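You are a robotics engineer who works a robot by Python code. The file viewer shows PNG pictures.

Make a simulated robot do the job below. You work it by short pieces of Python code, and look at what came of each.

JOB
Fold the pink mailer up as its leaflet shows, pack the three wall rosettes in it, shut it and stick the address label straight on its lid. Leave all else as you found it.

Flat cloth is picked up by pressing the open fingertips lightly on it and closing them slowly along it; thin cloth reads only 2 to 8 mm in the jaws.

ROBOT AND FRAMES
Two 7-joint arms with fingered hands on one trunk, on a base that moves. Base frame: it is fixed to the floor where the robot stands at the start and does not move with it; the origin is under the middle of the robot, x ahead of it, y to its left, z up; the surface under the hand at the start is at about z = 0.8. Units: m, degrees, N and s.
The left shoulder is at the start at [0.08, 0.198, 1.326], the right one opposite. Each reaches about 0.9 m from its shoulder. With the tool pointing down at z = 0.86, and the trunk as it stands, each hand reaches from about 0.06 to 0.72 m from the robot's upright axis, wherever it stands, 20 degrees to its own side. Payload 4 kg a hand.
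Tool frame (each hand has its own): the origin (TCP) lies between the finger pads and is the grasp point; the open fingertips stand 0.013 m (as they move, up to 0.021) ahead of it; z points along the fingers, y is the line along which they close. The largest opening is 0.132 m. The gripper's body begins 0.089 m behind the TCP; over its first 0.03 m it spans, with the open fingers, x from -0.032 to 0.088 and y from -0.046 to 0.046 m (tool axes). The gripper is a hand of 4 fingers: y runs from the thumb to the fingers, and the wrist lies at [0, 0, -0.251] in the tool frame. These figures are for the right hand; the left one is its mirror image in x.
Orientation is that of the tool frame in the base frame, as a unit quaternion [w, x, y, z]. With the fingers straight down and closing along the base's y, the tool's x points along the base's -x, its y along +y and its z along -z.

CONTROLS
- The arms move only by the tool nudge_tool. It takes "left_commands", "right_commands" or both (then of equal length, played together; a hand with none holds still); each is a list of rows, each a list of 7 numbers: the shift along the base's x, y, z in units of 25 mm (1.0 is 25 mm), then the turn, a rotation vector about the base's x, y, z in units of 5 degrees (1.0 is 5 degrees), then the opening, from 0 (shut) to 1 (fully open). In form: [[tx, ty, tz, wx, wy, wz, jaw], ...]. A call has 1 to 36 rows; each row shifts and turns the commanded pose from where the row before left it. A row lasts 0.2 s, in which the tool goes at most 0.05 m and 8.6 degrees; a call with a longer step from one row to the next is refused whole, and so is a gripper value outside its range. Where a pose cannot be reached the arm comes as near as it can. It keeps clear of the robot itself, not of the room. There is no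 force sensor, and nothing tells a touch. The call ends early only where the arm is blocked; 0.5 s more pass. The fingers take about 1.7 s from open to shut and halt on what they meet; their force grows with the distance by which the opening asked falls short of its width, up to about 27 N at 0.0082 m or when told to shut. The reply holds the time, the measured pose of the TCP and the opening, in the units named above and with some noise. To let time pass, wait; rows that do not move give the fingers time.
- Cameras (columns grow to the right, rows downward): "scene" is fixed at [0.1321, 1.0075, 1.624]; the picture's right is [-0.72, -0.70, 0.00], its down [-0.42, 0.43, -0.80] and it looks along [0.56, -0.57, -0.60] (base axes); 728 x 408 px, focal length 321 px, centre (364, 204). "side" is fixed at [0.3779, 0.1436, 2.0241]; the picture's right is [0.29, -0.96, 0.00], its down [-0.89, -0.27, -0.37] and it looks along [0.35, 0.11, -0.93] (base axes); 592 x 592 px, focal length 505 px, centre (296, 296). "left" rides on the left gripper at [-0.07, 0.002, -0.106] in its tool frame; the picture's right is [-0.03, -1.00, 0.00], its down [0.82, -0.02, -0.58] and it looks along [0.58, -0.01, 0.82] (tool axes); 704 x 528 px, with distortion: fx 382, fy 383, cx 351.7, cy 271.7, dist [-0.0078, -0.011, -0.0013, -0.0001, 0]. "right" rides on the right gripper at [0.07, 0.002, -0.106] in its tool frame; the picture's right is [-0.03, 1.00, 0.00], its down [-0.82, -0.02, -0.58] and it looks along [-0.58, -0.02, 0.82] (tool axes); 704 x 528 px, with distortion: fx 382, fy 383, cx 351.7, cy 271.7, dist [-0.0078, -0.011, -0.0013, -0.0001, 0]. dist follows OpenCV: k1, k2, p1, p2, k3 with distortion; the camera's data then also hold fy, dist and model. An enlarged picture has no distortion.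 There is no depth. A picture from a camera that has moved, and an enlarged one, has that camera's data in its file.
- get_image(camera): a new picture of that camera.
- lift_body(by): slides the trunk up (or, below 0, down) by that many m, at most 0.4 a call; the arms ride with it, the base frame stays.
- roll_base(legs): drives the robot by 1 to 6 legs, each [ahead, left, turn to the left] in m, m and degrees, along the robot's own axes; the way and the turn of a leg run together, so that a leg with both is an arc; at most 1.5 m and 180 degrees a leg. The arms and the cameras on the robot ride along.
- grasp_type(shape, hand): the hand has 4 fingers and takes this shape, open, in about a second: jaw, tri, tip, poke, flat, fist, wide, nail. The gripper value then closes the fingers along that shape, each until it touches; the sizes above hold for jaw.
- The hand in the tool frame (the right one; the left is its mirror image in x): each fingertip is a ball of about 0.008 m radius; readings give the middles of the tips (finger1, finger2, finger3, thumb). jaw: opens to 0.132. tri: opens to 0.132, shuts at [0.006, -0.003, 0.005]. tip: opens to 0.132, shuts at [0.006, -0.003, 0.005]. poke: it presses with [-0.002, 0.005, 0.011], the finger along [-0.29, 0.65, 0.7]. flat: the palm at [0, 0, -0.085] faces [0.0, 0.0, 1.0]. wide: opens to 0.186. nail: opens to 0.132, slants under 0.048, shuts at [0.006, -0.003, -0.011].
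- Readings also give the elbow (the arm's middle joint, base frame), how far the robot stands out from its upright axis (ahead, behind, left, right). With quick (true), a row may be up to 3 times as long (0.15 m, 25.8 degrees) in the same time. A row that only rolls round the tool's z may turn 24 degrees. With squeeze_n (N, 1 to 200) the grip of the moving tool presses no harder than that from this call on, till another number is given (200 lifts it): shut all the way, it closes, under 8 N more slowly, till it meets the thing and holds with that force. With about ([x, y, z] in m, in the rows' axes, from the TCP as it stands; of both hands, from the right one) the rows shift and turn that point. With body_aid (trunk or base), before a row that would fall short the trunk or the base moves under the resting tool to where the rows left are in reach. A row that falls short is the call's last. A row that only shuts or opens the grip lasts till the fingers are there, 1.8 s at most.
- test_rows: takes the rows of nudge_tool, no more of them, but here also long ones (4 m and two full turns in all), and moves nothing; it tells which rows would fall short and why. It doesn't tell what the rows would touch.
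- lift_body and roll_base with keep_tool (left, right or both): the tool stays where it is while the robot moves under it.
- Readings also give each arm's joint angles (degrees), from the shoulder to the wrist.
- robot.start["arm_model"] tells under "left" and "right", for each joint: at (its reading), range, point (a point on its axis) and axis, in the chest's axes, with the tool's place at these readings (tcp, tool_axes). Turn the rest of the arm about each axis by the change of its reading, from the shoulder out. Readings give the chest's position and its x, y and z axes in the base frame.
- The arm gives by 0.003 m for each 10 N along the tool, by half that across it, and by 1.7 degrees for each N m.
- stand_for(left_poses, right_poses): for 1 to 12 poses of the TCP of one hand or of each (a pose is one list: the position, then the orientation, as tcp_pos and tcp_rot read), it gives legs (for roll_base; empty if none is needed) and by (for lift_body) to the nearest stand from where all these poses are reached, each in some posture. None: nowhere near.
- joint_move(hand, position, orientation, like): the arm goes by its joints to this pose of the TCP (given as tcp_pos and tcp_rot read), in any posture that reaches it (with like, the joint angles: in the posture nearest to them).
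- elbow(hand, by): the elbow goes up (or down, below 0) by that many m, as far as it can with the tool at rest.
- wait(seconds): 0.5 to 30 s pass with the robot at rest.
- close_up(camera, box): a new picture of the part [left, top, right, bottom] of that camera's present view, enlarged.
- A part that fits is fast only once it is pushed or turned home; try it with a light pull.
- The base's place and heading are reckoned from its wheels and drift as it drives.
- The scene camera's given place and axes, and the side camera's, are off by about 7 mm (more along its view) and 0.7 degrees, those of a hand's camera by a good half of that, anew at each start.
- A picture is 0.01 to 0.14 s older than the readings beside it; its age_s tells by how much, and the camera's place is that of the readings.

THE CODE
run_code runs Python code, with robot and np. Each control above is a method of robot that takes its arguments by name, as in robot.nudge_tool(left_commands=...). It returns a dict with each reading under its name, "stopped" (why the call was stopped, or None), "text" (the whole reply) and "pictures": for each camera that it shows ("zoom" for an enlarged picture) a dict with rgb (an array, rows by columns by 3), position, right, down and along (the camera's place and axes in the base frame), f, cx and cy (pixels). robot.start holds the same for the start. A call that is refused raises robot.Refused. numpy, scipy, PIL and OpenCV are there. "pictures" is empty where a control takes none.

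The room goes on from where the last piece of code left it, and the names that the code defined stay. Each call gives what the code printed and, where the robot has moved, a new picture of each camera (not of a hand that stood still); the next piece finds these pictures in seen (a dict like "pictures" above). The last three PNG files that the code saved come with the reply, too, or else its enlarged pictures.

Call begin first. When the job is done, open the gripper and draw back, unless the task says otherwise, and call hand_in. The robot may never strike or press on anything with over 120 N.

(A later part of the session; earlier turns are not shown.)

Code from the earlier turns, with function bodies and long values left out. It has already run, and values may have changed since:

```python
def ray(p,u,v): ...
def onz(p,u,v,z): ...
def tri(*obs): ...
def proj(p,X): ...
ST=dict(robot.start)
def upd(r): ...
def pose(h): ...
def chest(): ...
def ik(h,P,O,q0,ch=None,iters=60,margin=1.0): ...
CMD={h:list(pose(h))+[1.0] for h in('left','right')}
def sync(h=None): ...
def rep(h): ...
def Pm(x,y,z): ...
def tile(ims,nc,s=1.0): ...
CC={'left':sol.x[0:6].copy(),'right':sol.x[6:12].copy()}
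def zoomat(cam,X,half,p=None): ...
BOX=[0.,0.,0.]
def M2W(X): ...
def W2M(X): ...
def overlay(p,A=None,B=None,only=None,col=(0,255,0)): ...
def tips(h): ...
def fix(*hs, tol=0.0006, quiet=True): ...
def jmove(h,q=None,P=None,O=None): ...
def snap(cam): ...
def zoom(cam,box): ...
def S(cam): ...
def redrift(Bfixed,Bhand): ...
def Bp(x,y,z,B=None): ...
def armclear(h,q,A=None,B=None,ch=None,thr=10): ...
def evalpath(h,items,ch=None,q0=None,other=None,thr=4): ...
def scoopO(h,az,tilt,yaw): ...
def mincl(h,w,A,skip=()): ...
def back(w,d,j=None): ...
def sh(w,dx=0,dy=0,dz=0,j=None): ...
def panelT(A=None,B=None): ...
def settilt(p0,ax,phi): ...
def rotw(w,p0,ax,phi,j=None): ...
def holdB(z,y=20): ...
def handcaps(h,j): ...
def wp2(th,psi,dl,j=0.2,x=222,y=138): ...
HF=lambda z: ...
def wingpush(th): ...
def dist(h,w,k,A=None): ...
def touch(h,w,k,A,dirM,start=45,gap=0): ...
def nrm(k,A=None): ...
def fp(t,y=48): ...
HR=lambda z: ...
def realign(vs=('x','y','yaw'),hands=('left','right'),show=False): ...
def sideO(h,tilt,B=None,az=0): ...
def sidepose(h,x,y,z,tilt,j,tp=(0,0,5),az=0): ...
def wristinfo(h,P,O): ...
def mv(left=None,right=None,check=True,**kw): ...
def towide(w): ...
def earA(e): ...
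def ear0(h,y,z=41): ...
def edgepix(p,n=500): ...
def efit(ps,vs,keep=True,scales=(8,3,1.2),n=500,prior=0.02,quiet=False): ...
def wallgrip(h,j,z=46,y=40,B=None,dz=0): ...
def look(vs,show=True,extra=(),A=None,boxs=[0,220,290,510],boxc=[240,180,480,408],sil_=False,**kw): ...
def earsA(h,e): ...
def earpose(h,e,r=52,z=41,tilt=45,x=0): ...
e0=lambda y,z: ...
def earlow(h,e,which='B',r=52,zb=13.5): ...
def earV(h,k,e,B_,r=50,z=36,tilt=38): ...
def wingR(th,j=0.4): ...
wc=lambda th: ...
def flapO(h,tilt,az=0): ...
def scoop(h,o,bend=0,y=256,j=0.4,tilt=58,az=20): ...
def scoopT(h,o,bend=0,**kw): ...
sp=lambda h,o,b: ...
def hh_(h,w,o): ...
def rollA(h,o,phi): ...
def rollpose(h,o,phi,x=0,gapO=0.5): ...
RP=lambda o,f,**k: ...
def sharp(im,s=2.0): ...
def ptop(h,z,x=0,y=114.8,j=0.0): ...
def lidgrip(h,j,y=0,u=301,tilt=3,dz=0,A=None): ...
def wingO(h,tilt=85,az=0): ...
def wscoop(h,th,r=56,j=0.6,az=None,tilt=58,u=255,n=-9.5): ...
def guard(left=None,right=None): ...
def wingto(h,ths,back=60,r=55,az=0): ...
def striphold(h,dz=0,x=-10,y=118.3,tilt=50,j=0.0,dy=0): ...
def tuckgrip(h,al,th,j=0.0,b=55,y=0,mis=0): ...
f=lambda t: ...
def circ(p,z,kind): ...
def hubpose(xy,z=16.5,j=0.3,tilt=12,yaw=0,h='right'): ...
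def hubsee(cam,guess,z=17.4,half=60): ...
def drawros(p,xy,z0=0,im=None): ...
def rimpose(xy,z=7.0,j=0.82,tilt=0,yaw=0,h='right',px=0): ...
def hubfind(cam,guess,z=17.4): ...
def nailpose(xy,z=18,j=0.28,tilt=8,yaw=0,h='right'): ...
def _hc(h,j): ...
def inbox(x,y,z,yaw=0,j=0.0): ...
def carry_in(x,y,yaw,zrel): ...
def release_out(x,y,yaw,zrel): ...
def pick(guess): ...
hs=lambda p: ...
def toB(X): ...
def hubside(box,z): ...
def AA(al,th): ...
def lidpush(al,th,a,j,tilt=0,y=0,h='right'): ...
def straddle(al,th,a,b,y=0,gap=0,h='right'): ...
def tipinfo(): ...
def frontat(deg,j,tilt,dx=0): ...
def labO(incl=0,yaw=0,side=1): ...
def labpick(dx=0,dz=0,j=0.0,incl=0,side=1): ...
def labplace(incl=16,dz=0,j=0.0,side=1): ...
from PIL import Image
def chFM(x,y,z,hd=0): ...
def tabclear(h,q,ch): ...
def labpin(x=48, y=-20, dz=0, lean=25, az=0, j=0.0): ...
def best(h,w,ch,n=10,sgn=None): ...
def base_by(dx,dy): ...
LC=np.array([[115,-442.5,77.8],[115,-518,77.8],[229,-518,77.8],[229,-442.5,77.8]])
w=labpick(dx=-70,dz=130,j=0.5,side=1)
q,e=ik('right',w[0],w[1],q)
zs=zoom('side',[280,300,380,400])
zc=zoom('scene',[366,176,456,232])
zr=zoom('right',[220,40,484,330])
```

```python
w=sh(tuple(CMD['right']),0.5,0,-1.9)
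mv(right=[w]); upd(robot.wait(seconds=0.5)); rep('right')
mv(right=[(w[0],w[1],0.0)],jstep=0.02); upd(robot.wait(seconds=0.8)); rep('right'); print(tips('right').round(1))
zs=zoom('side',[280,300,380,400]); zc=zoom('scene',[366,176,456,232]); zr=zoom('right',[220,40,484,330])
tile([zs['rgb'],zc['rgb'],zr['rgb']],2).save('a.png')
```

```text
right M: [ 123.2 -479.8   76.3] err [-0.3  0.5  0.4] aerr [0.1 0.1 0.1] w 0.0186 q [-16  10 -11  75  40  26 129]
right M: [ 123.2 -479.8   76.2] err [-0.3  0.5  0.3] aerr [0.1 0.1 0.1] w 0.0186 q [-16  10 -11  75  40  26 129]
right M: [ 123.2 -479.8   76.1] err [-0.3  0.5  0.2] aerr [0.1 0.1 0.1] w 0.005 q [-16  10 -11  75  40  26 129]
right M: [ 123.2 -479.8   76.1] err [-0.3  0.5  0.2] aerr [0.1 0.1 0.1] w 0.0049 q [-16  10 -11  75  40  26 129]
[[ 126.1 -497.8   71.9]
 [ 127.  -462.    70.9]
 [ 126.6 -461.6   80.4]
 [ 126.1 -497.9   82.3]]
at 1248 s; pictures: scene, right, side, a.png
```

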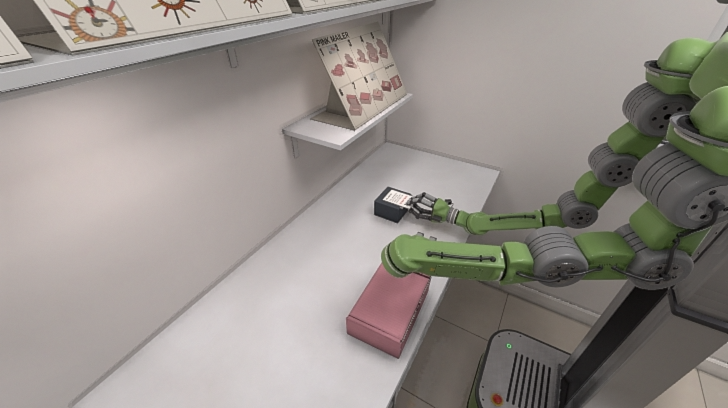

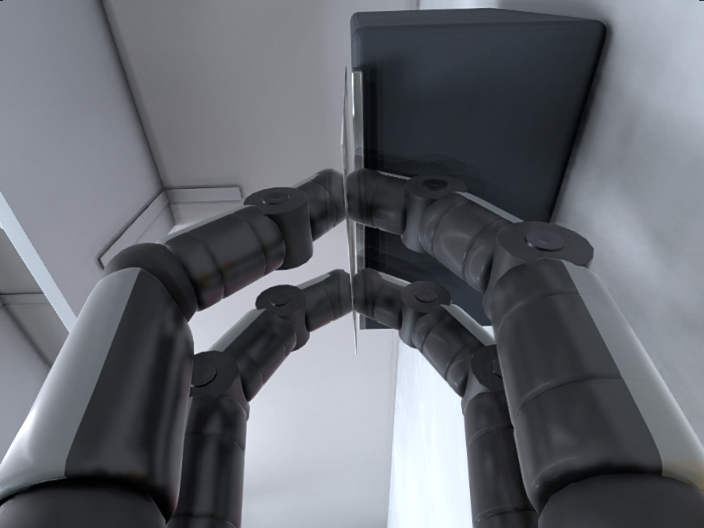

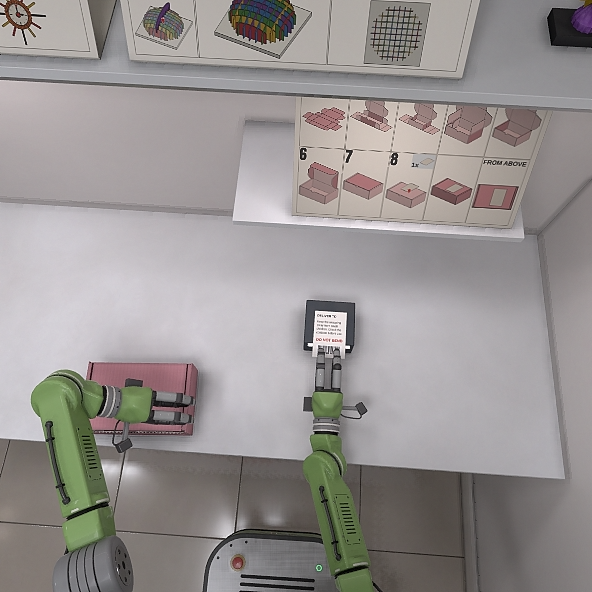

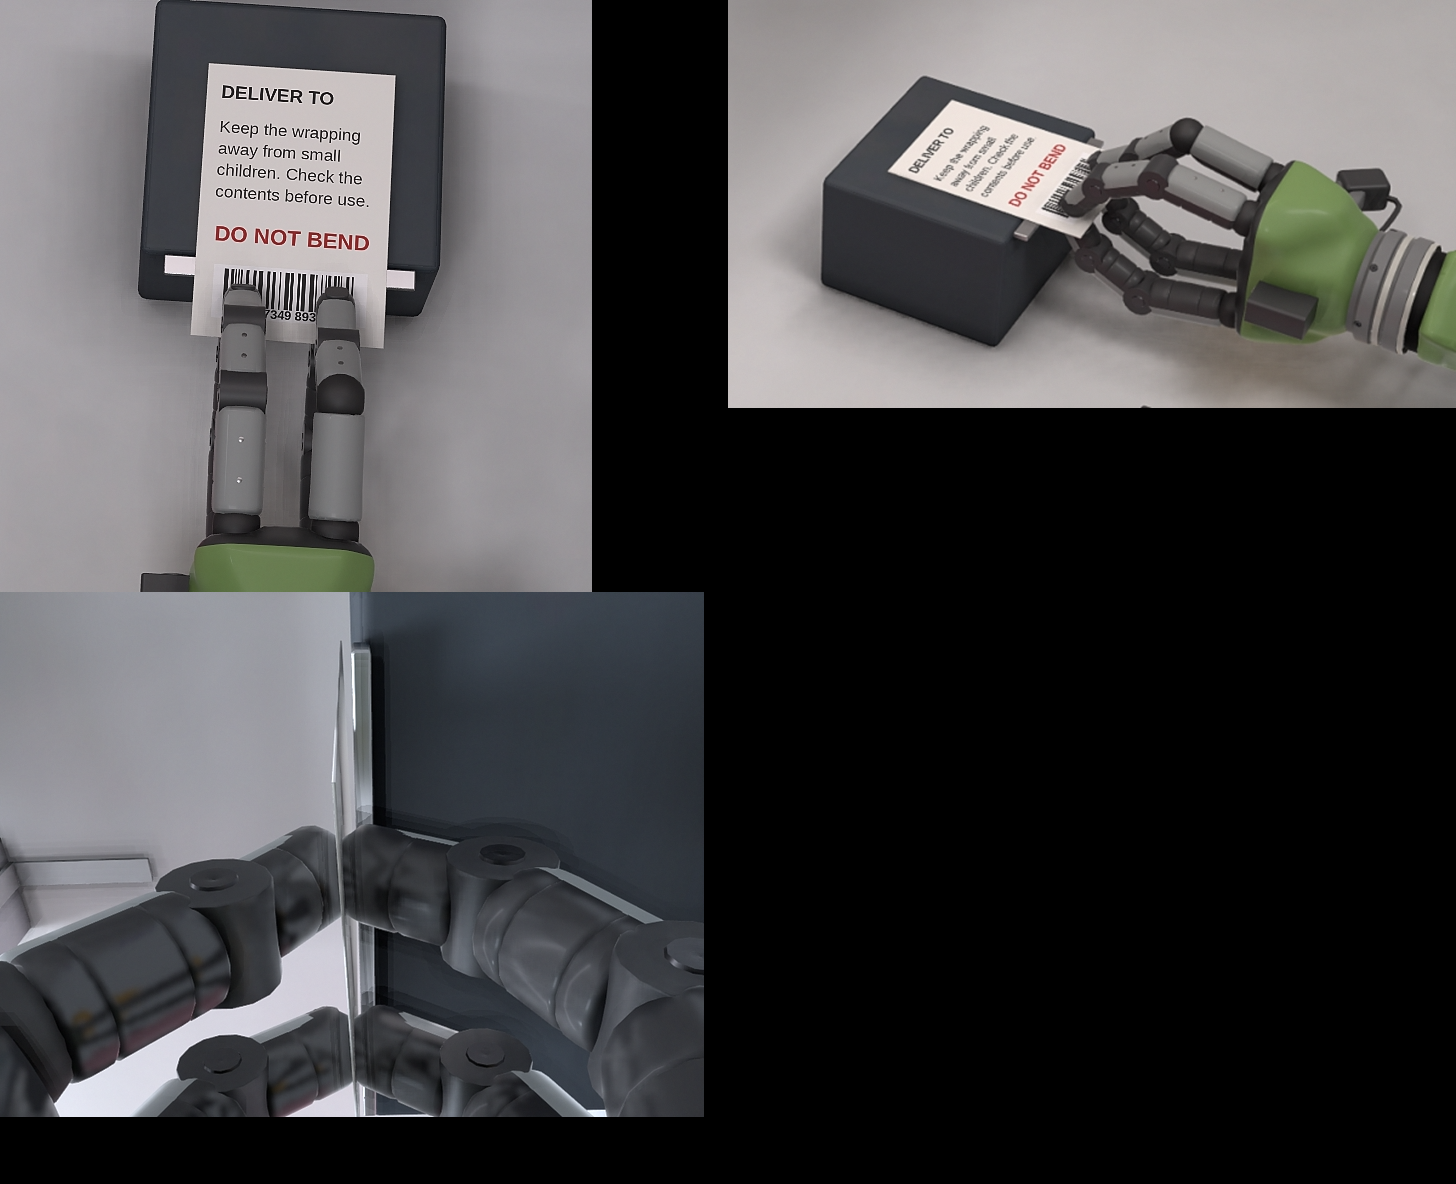

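```python
w=sh(tuple(CMD['right']),-3,0,12)
mv(right=[w],step=0.002); upd(robot.wait(seconds=0.5)); rep('right')
def lv():
    zs=zoom('side',[280,290,380,390]); zc=zoom('scene',[366,166,456,232]); zr=snap('right')
    tile([zs['rgb'],zc['rgb'],zr['rgb']],2).save('a.png'); return zs,zc,zr
_=lv()
```

```text
right M: [ 119.  -479.8   91. ] err [-1.5  0.5  3.1] aerr [0.1 0.1 0.1] w 0.0049 q [-16   8 -10  79  47  24 123]
right M: [ 119.  -479.9   90.7] err [-1.5  0.4  2.8] aerr [0.1 0.1 0.1] w 0.0049 q [-16   8 -10  79  47  24 123]
at 1250 s; pictures: scene, right, side, a.png
```

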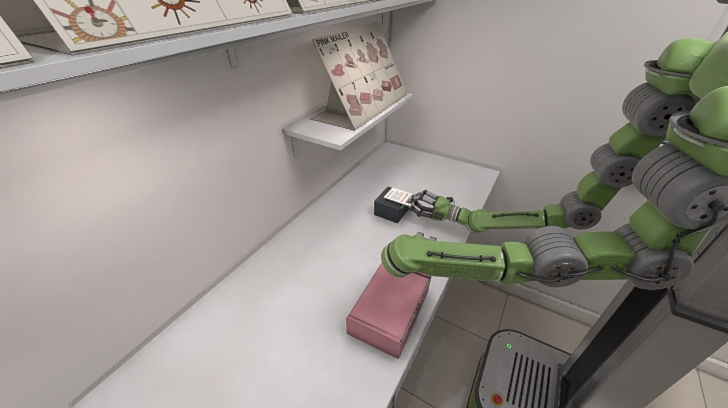

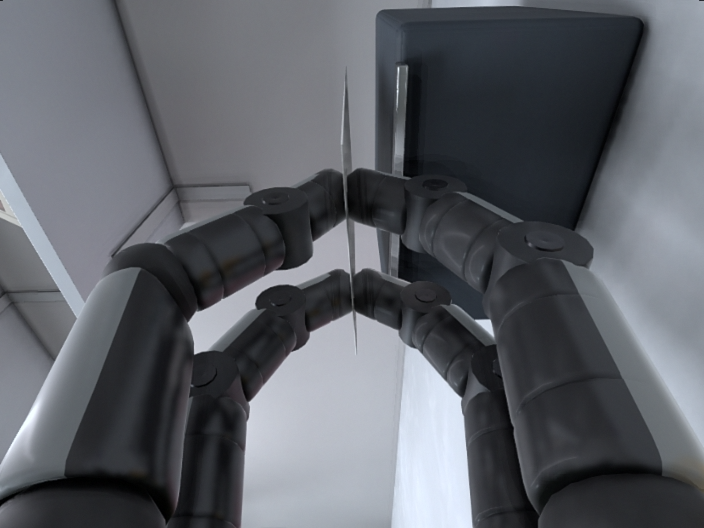

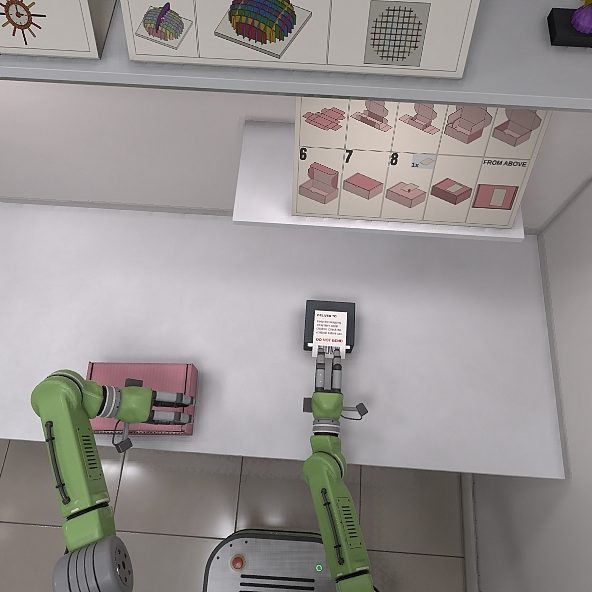

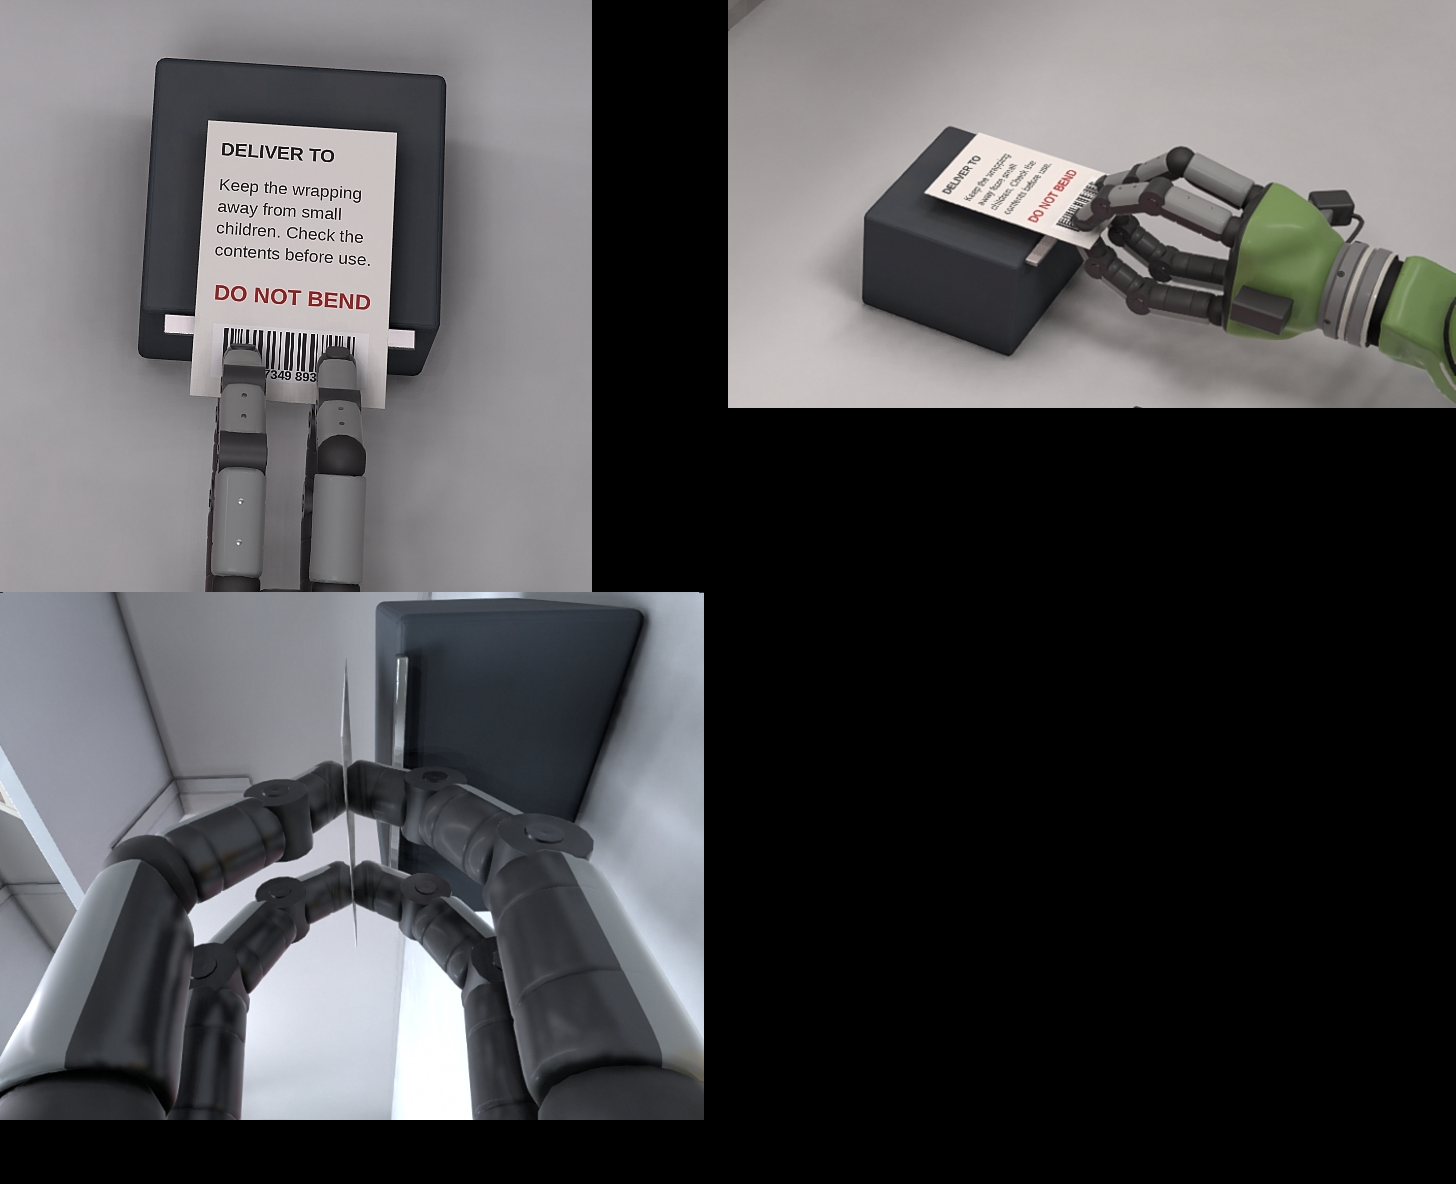

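```python
upd(robot.lift_body(by=0.07)); upd(robot.wait(seconds=0.5)); sync(); CMD['right'][2]=0.0; print(CMD['right'][2],CMD['left'][2])
c=W2M(chest()[0]); print(c)
d=np.array([-600,-50,0])-np.array([c[0],c[1],0]); print(d)
w=sh(labplace(20,dz=75),-d[0],-d[1],0)
print(W2M(w[0]))
mv(right=[w],step=0.012,astep=2); rep('right')
```

```text
0.0 0.09
[-539.6965 -381.3979  597.3   ]
[-60.3035 331.3979   0.    ]
[  15.196  -405.3208  189.9121]
right M: [  15.9 -405.   192.4] err [0.7 0.3 2.5] aerr [-0.   0.1 -0.2] w 0.0049 q [-33 -15  12 102 122  48  36]
right M: [  15.9 -405.   192.4] err [0.7 0.3 2.5] aerr [-0.   0.1 -0.2] w 0.0049 q [-33 -15  12 102 122  48  36]
at 1255 s; pictures: scene, right, left, side
```

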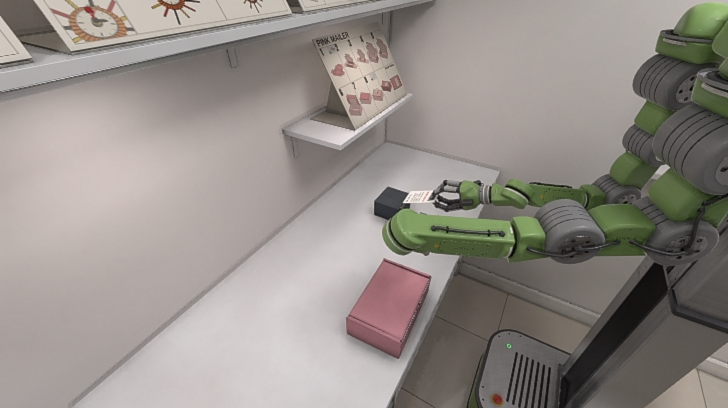

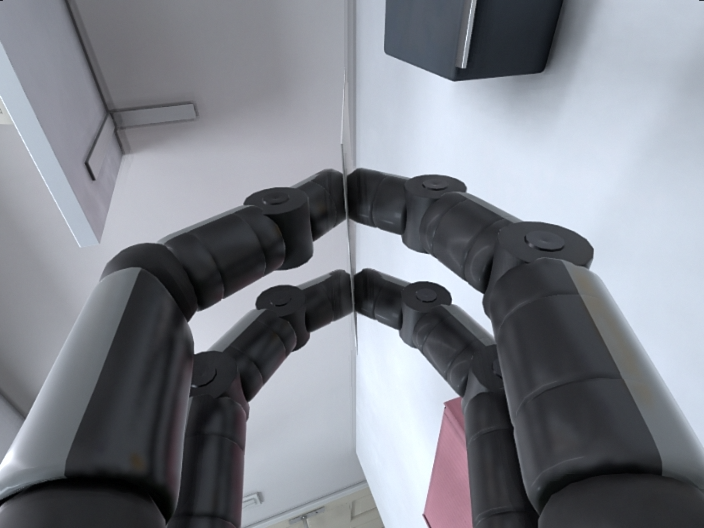

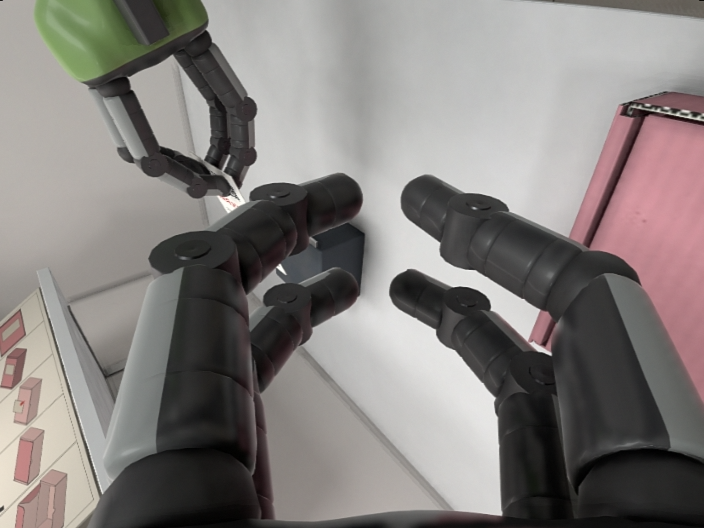

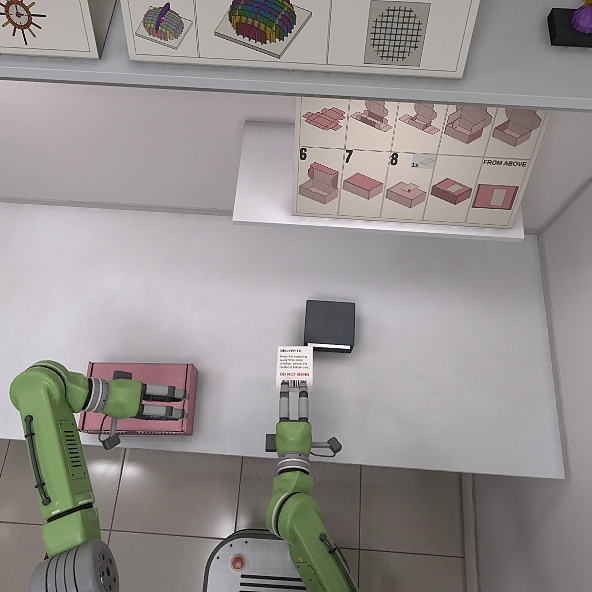

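```python
base_by(d[0],d[1]); rep('right'); rep('left'); print(CMD['right'][2])
zs=zoom('side',[60,320,220,480]); zc=zoom('scene',[320,230,500,370])
Image.fromarray(zs['rgb']).resize((1184,1184),Image.LANCZOS).save('a.png'); Image.fromarray(zc['rgb']).resize((1456,816),Image.LANCZOS).save('b.png')
```

```text
None [-0.1157, 0.4042, 12.8]
[-599.   -58.8  598.6]
right M: [-42.5 -80.9 189.9] err [0. 0. 0.] aerr [0. 0. 0.] w 0.0049 q [-33 -15  12 102 121  48  36]
left M: [-98.1 141.8 223.6] err [0. 0. 0.] aerr [0. 0. 0.] w 0.0123 q [  25   -6   78   20  102 -139  -50]
0.0
at 1259 s; pictures: scene, right, left, side, a.png, b.png
```

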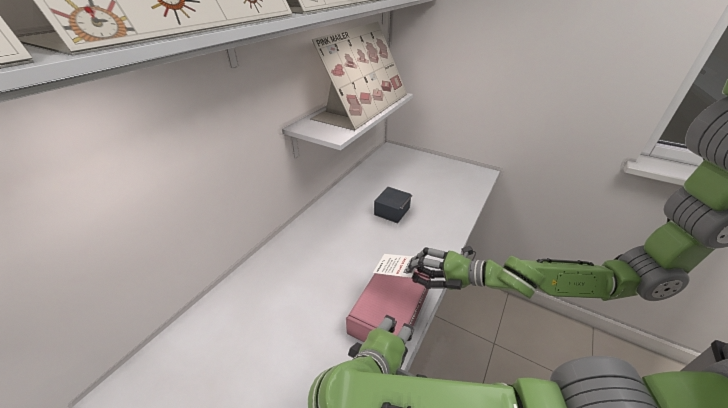

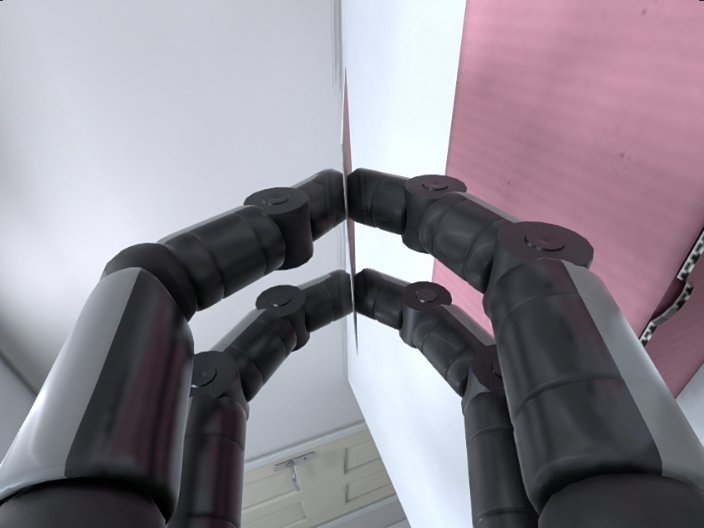

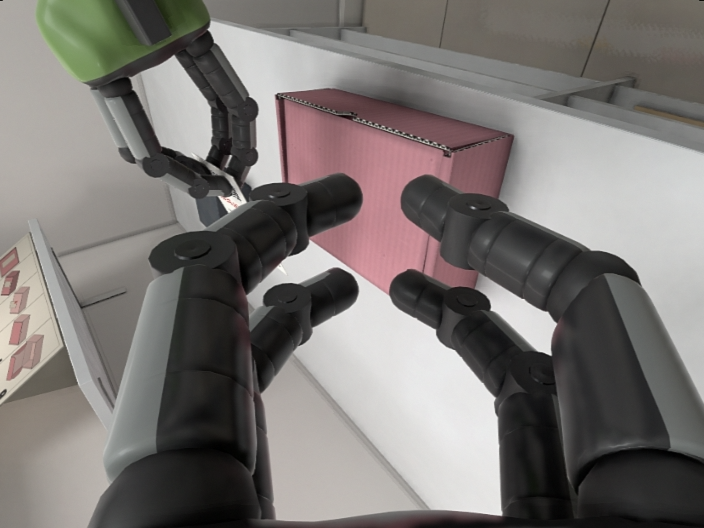

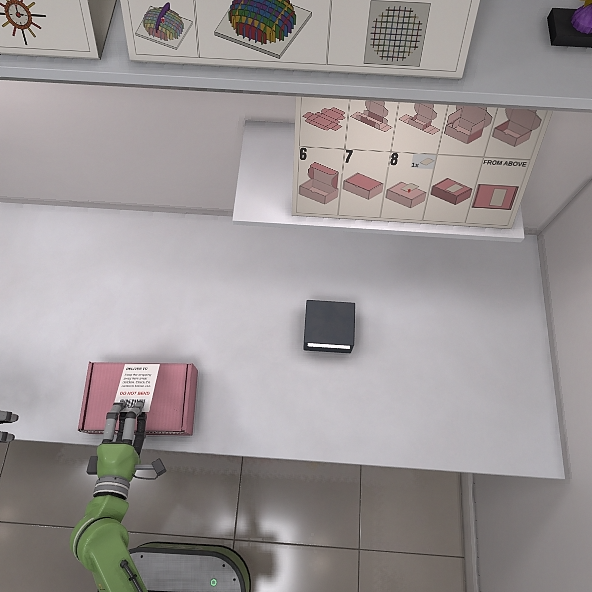

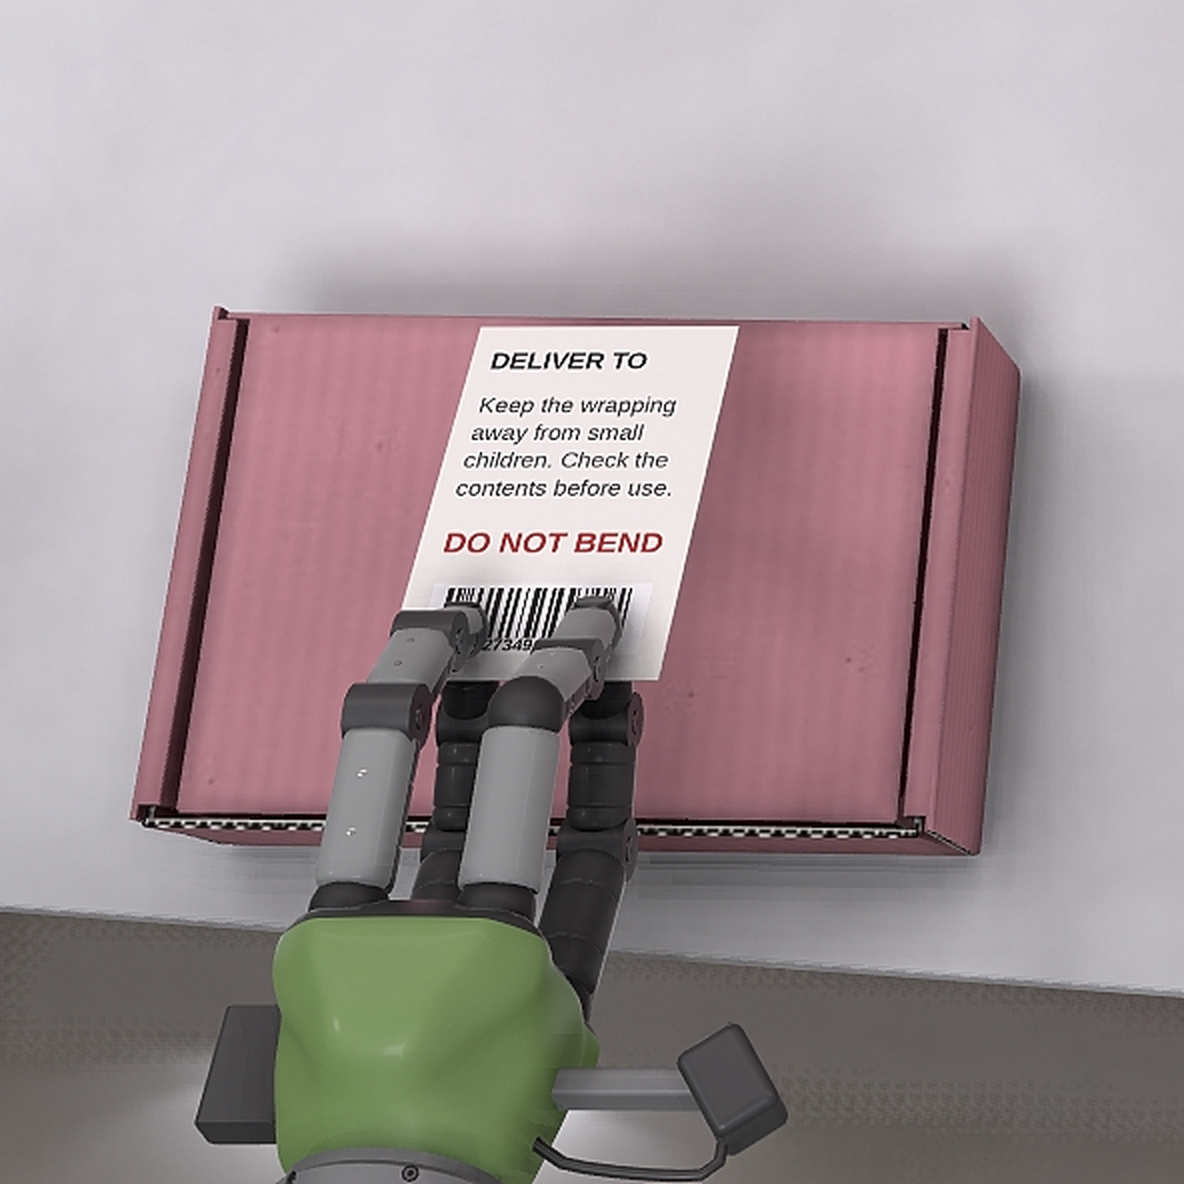

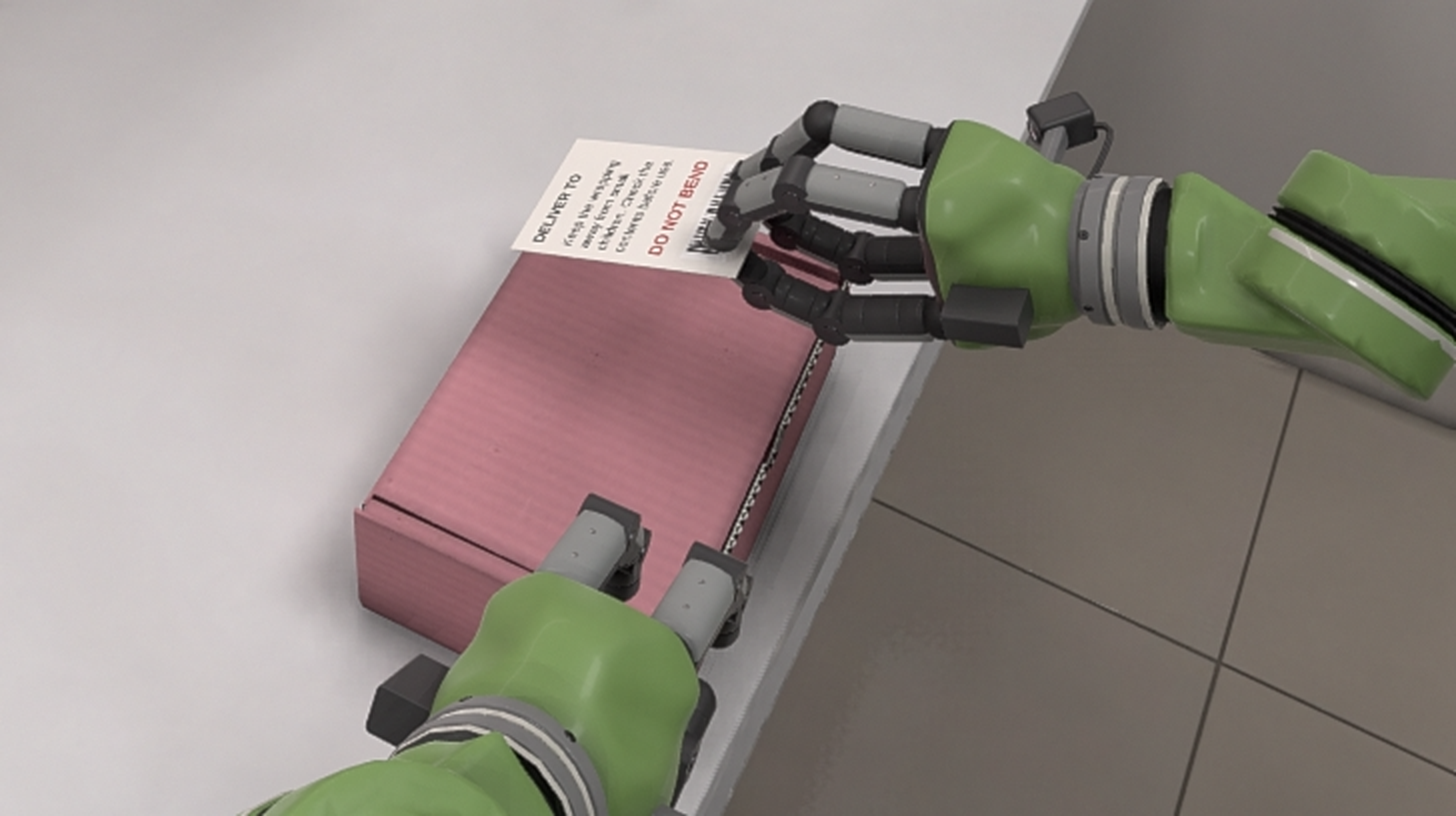

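```python
def h2(u,v): return ((u+0.5)/2-0.5,(v+0.5)/2-0.5)
for nm,uv,z in [('oBL',(214,307),80),('oBR',(978,319),80),('oFL',(130,819),80),('oFR',(926,831),80),('lBL',(248,319),79),('lBR',(940,328),79),('lFL',(178,809),79),('lFR',(897,820),79)]:
    X=W2M(onz(zs,*h2(*uv),Pm(0,0,z)[2])); print(nm,X.round(1),np.round(toB(X),1))
P,O=pose('right')
for nm,a,b in [('farL',(481,326),(510,248)),('farR',(739,326),(577,138))]:
    X,e=tri((zs,*h2(*a)),(zc,*h2(*b))); print(nm,W2M(X).round(1),np.round(np.array(e)*1000,1),'tool',((X-P)@O*1000).round(1))
def onplane(p,u,v,P0,n):
    o,dd=ray(p,u,v); return o+dd*((P0-o)@n)/(dd@n)
for nm,p,a in [('farL',zs,(481,326)),('farR',zs,(739,326)),('nearR',zs,(660,680)),('farL',zc,(510,248)),('farR',zc,(577,138)),('nearL',zc,(736,278))]:
    X=onplane(p,*h2(*a),P,O[:,1]); print(nm,((X-P)@O*1000).round(1))
X,e=tri((zs,*h2(214,307)),(zc,*h2(355,510))); print('oBL tri',W2M(X).round(1),np.round(np.array(e)*1000,1))
pl=snap('left'); zl=zoom('left',[250,60,550,285]); Image.fromarray(overlay(zl) if isinstance(overlay(zl),np.ndarray) else np.asarray(overlay(zl))).save('a.png')
```

```text
oBL [65.2 71.7 80. ] [ 77.  118.9]
oBR [  78.5 -166.9   80. ] [  76.3 -120.1]
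oFL [-90.2  62.1  80. ] [-78.6 118.4]
oFR [ -76.6 -174.4   80. ] [ -79.  -118.4]
lBL [62.4 60.7 79. ] [ 73.5 108.1]
lBR [  75.  -155.3   79. ] [  73.5 -108.3]
lFL [-86.2  48.9  79. ] [-75.5 105. ]
lFR [ -74.  -165.1   79. ] [ -75.9 -109.3]
farL [ 49.4 -39.8 155.7] [1. 1.] tool [-35.3  -0.1 100.2]
farR [  54.2 -115.5  158.3] [1. 1.] tool [40.5 -2.7 99.5]
farL [-35.    0.   99.1]
farR [ 39.9  -0.  100.1]
nearR [ 40.2  -0.  -14.5]
farL [-34.8  -0.  101.6]
farR [ 44.1  -0.  103.1]
nearL [-36.2   0.  -13.5]
oBL tri [65.7 71.8 80.3] [0.6 0.6]
at 1259 s; pictures: a.png
```

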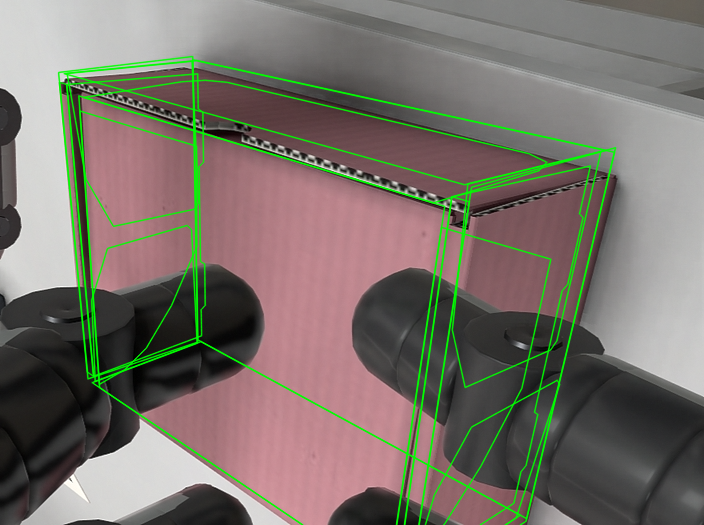

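```python
BOX[:]=[-5.8,-51.9,3.25]
for nm,uv,z,b in [('oFL',(468,224),80,(-78,118.6)),('oFLb',(616,177),0,(-78,118.6)),('oFR',(61,84),80,(-78,-118.6))]:
    X=W2M(onz(zl,*uv,Pm(0,0,z)[2])); print(nm,X.round(1),(X-Bp(*b,z)).round(1))
Image.fromarray(zl['rgb']).resize((1408,1050),Image.LANCZOS).save('a.png')
```

```text
oFL [-79.9  64.1  80. ] [10.5  2.  -0. ]
oFLb [-80.6  64.4   0. ] [9.8 2.3 0. ]
oFR [ -71.9 -169.9   80. ] [ 5.1  4.8 -0. ]
at 1259 s; pictures: a.png
```

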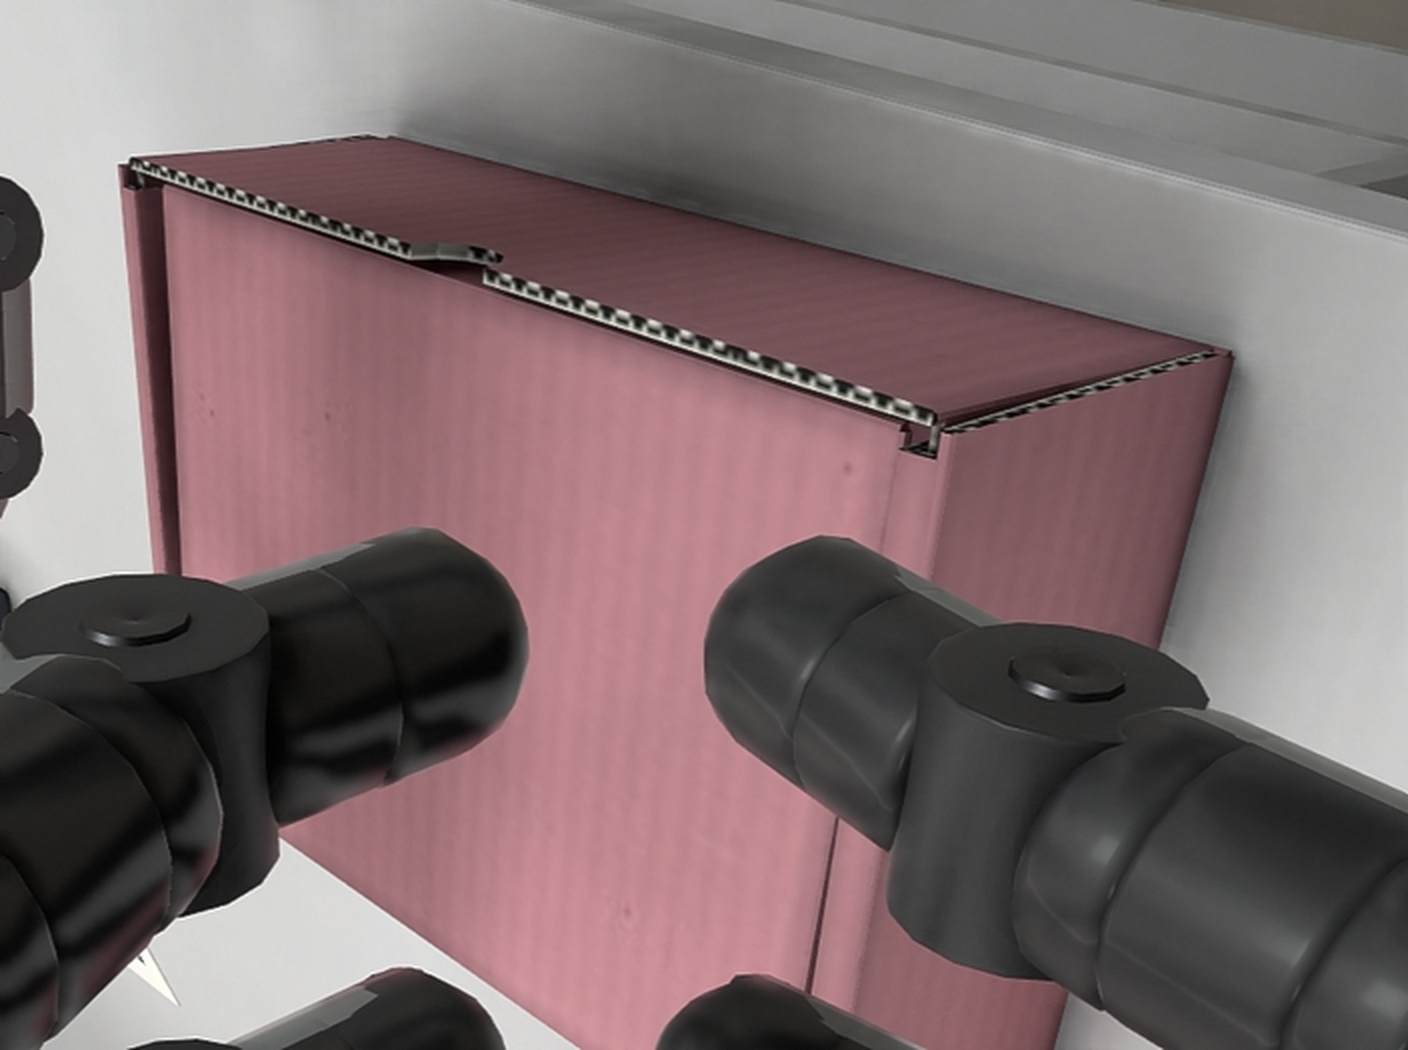

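```python
redrift([-5.8,-51.9,3.25],[0.2,-50,2.7]); BOX[:]=[0.2,-50,2.7]
from scipy.ndimage import map_coordinates, gaussian_filter
def edgeline(p,a,b,t0=0.08,t1=0.92,w=5,ch=1,sign=0,n=40):
    im=gaussian_filter(np.asarray(p['rgb'])[:,:,ch].astype(float),0.7)
    a=np.array(a,float);b=np.array(b,float); d=(b-a)/np.linalg.norm(b-a); nn=np.array([-d[1],d[0]]); s=np.arange(-w,w+0.01,0.1); pts=[]
    for t in np.linspace(t0,t1,n):
        c=a+(b-a)*t; v=map_coordinates(im,[c[1]+s*nn[1],c[0]+s*nn[0]],order=3); g=np.gradient(v)
        g=np.abs(g) if sign==0 else g*sign
        pts.append(c+s[g.argmax()]*nn)
    pts=np.array(pts); k=np.ones(len(pts),bool)
    for it in range(4):
        m=pts[k].mean(0); u=np.linalg.svd(pts[k]-m)[2]; r=(pts-m)@u[1]; k=np.abs(r)<max(0.3,2*np.std(r[k]))
    dd=u[0]*np.sign(u[0]@d); L=np.linalg.norm(b-a)/2
    return m-dd*L*0.8,m+dd*L*0.8,float(np.std(r[k]))
def lineon(p,l,P0,n): return [onplane(p,*l[i],P0,n) for i in(0,1)]
zs=zoom('side',[70,335,210,475]); Image.fromarray(zs['rgb']).save('a.png')
Z=np.array([0,0,1.])
def lidmeas(p,parts):
    for nm,a,b,t0,t1 in parts:
        uv=proj(p,M2W(np.array([Bp(*a,79),Bp(*b,79)]))); l=edgeline(p,uv[0],uv[1],t0,t1,w=4)
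        X=[toB(W2M(x)) for x in lineon(p,l,Pm(0,0,79),Z)]; dd=np.array(X[1])-np.array(X[0])
        print(nm,np.round(X[0],1),np.round(X[1],1),'ang',round((np.degrees(np.arctan2(dd[1],dd[0]))+45)%90-45,2),round(l[2],2))
lidmeas(zs,[('lidL',(-75,107),(73,107),.1,.9),('lidR',(-75,-108),(73,-108),.1,.9),('outL',(-75,119),(73,119),.1,.9),('back',(76,105),(76,-105),.05,.95)])
LT={'x0':-37.3,'x1':38.2,'z0':-9,'z1':105}
def labmeas(p):
    P,O=pose('right'); C=lambda x,z:P+O@np.array([x,0,z])/1000
    for nm,a,b,t0,t1 in [('far',(LT['x0'],LT['z1']),(LT['x1'],LT['z1']),.08,.92),('L',(LT['x0'],LT['z0']),(LT['x0'],LT['z1']),.3,.95),('R',(LT['x1'],LT['z0']),(LT['x1'],LT['z1']),.08,.95)]:
        uv=proj(p,np.array([C(*a),C(*b)])); l=edgeline(p,uv[0],uv[1],t0,t1,w=5)
        W=lineon(p,l,P,O[:,1]); T=[((x-P)@O*1000)[[0,2]].round(1) for x in W]; X=[np.array(toB(W2M(x))) for x in W]; dd=X[1]-X[0]
        print(nm,'tool',T,'box',X[0].round(1),X[1].round(1),'ang',round((np.degrees(np.arctan2(dd[1],dd[0]))+45)%90-45,2),round(l[2],2))
labmeas(zs)
```

```text
lidL [-61. 106.] [ 57.7 107.9] ang 0.94 0.13
lidR [ -60.8 -108.2] [  57.4 -109.2] ang -0.49 1.63
outL [-60.8 119.3] [ 57.7 119.8] ang 0.25 0.12
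back [75.6 83.9] [ 75.6 -84.1] ang 0.01 2.36
far tool [array([-30. , 106.3]), array([ 30.4, 106.5])] box [55.3  2.6] [ 56.4 -57.8] ang 0.97 0.03
L tool [array([-38. ,  15.4]), array([-36.9, 108. ])] box [-30.1   9.4] [56.8  9.6] ang 0.13 0.08
R tool [array([37.1,  3.6]), array([38.1, 94.7])] box [-40.2 -65.9] [ 45.4 -65.7] ang 0.13 0.09
at 1259 s; pictures: a.png
```

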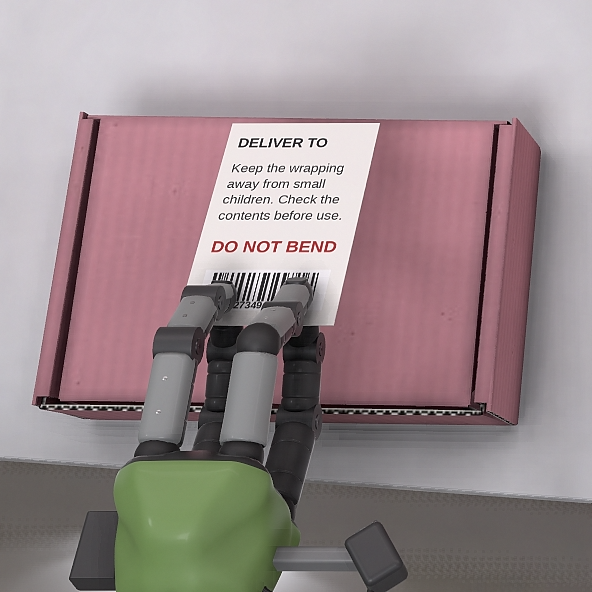

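```python
zr=zoom('right',[152,56,552,356]); zr1=zoom('right',[290,50,410,160]); zr2=zoom('right',[295,280,415,370]); zc=zoom('scene',[365,245,435,285])
tile([zr['rgb'],zr1['rgb'],zr2['rgb'],zc['rgb']],2).save('a.png')
P,O=pose('right')
Ct=np.array([[-37.3,0,-9],[38.2,0,-9],[38.2,0,105],[-37.3,0,105]])
for p in(zr,zr1,zr2,zc): print(proj(p,P+Ct@O.T/1000).round(1).tolist(), np.asarray(p['rgb']).shape)
```

```text
[[376.0, 522.6], [370.3, 155.6], [360.1, 30.4], [365.5, 273.5]] (525, 704, 3)
[[427.6, 1451.9], [412.0, 449.6], [384.0, 107.9], [398.6, 771.7]] (525, 704, 3)
[[415.3, 438.2], [396.1, -789.5], [361.9, -1208.1], [379.8, -395.0]] (525, 704, 3)
[[487.6, 337.1], [585.2, 134.9], [205.7, 105.0], [91.5, 291.0]] (408, 728, 3)
at 1259 s; pictures: a.png
```

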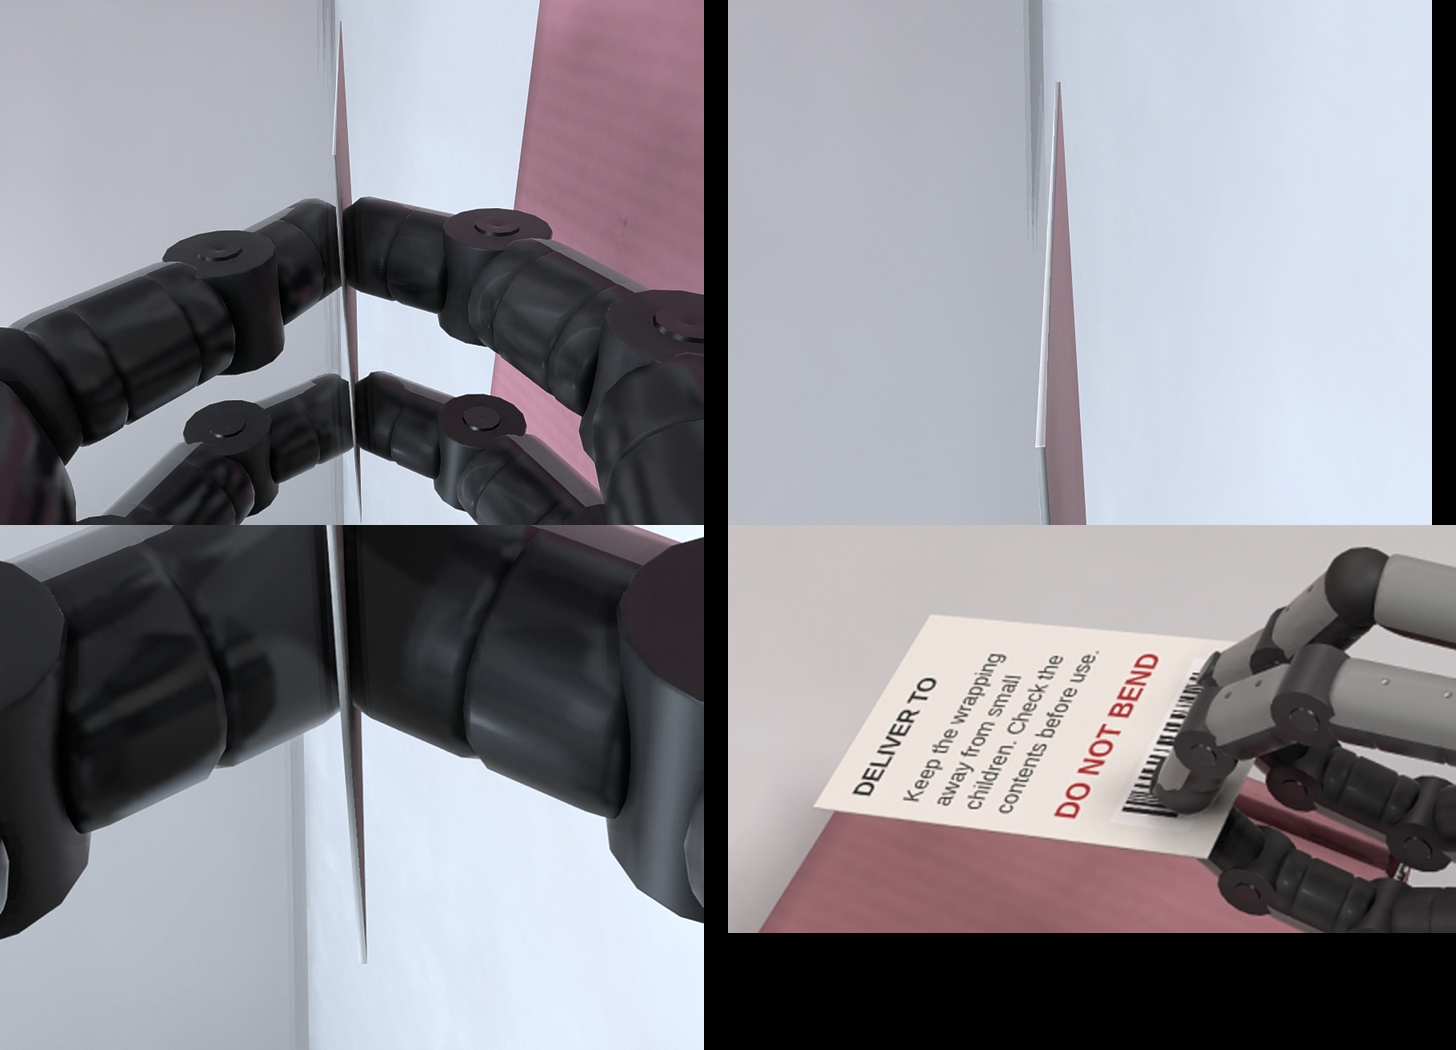

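```python
print(((np.array(zr['position'])-P)@O*1000).round(1), (np.array(zr['along'])@O).round(4),(np.array(zr['right'])@O).round(4), zr['f'],zr['cx'],zr['cy'])
pr=snap('right'); P,O=pose('right'); print(((np.array(pr['position'])-P)@O*1000).round(1),(np.array(pr['along'])@O).round(4)); rep('right')
print(np.array(ST['right_fingertips'])*1000)
print(proj(pr,P+np.array(ST['right_fingertips'])@O.T).round(1))
print(CC['right'])
```

```text
[  67.3   -1.9 -104. ] [-0.5794 -0.0171  0.8149] [-0.0322  0.9995 -0.0019] 666.0 351.3 377.2
[  67.3   -1.9 -104. ] [-0.5794 -0.0171  0.8149]
right M: [-42.5 -80.9 189.9] err [0. 0. 0.] aerr [0. 0. 0.] w 0.0049 q [-33 -15  12 102 121  48  36]
[[ 18.    4.2   2.9]
 [-17.8   5.2   3.9]
 [-18.2  -4.3   3.5]
 [ 18.1  -6.2   2.8]]
[[376.6 199. ]
 [378.6 290.2]
 [352.2 292.5]
 [342.2 199.9]]
[-0.0009  0.0003  0.0029 -0.0037 -0.0026  0.0079]
at 1259 s; pictures: none, as the robot has not moved
```

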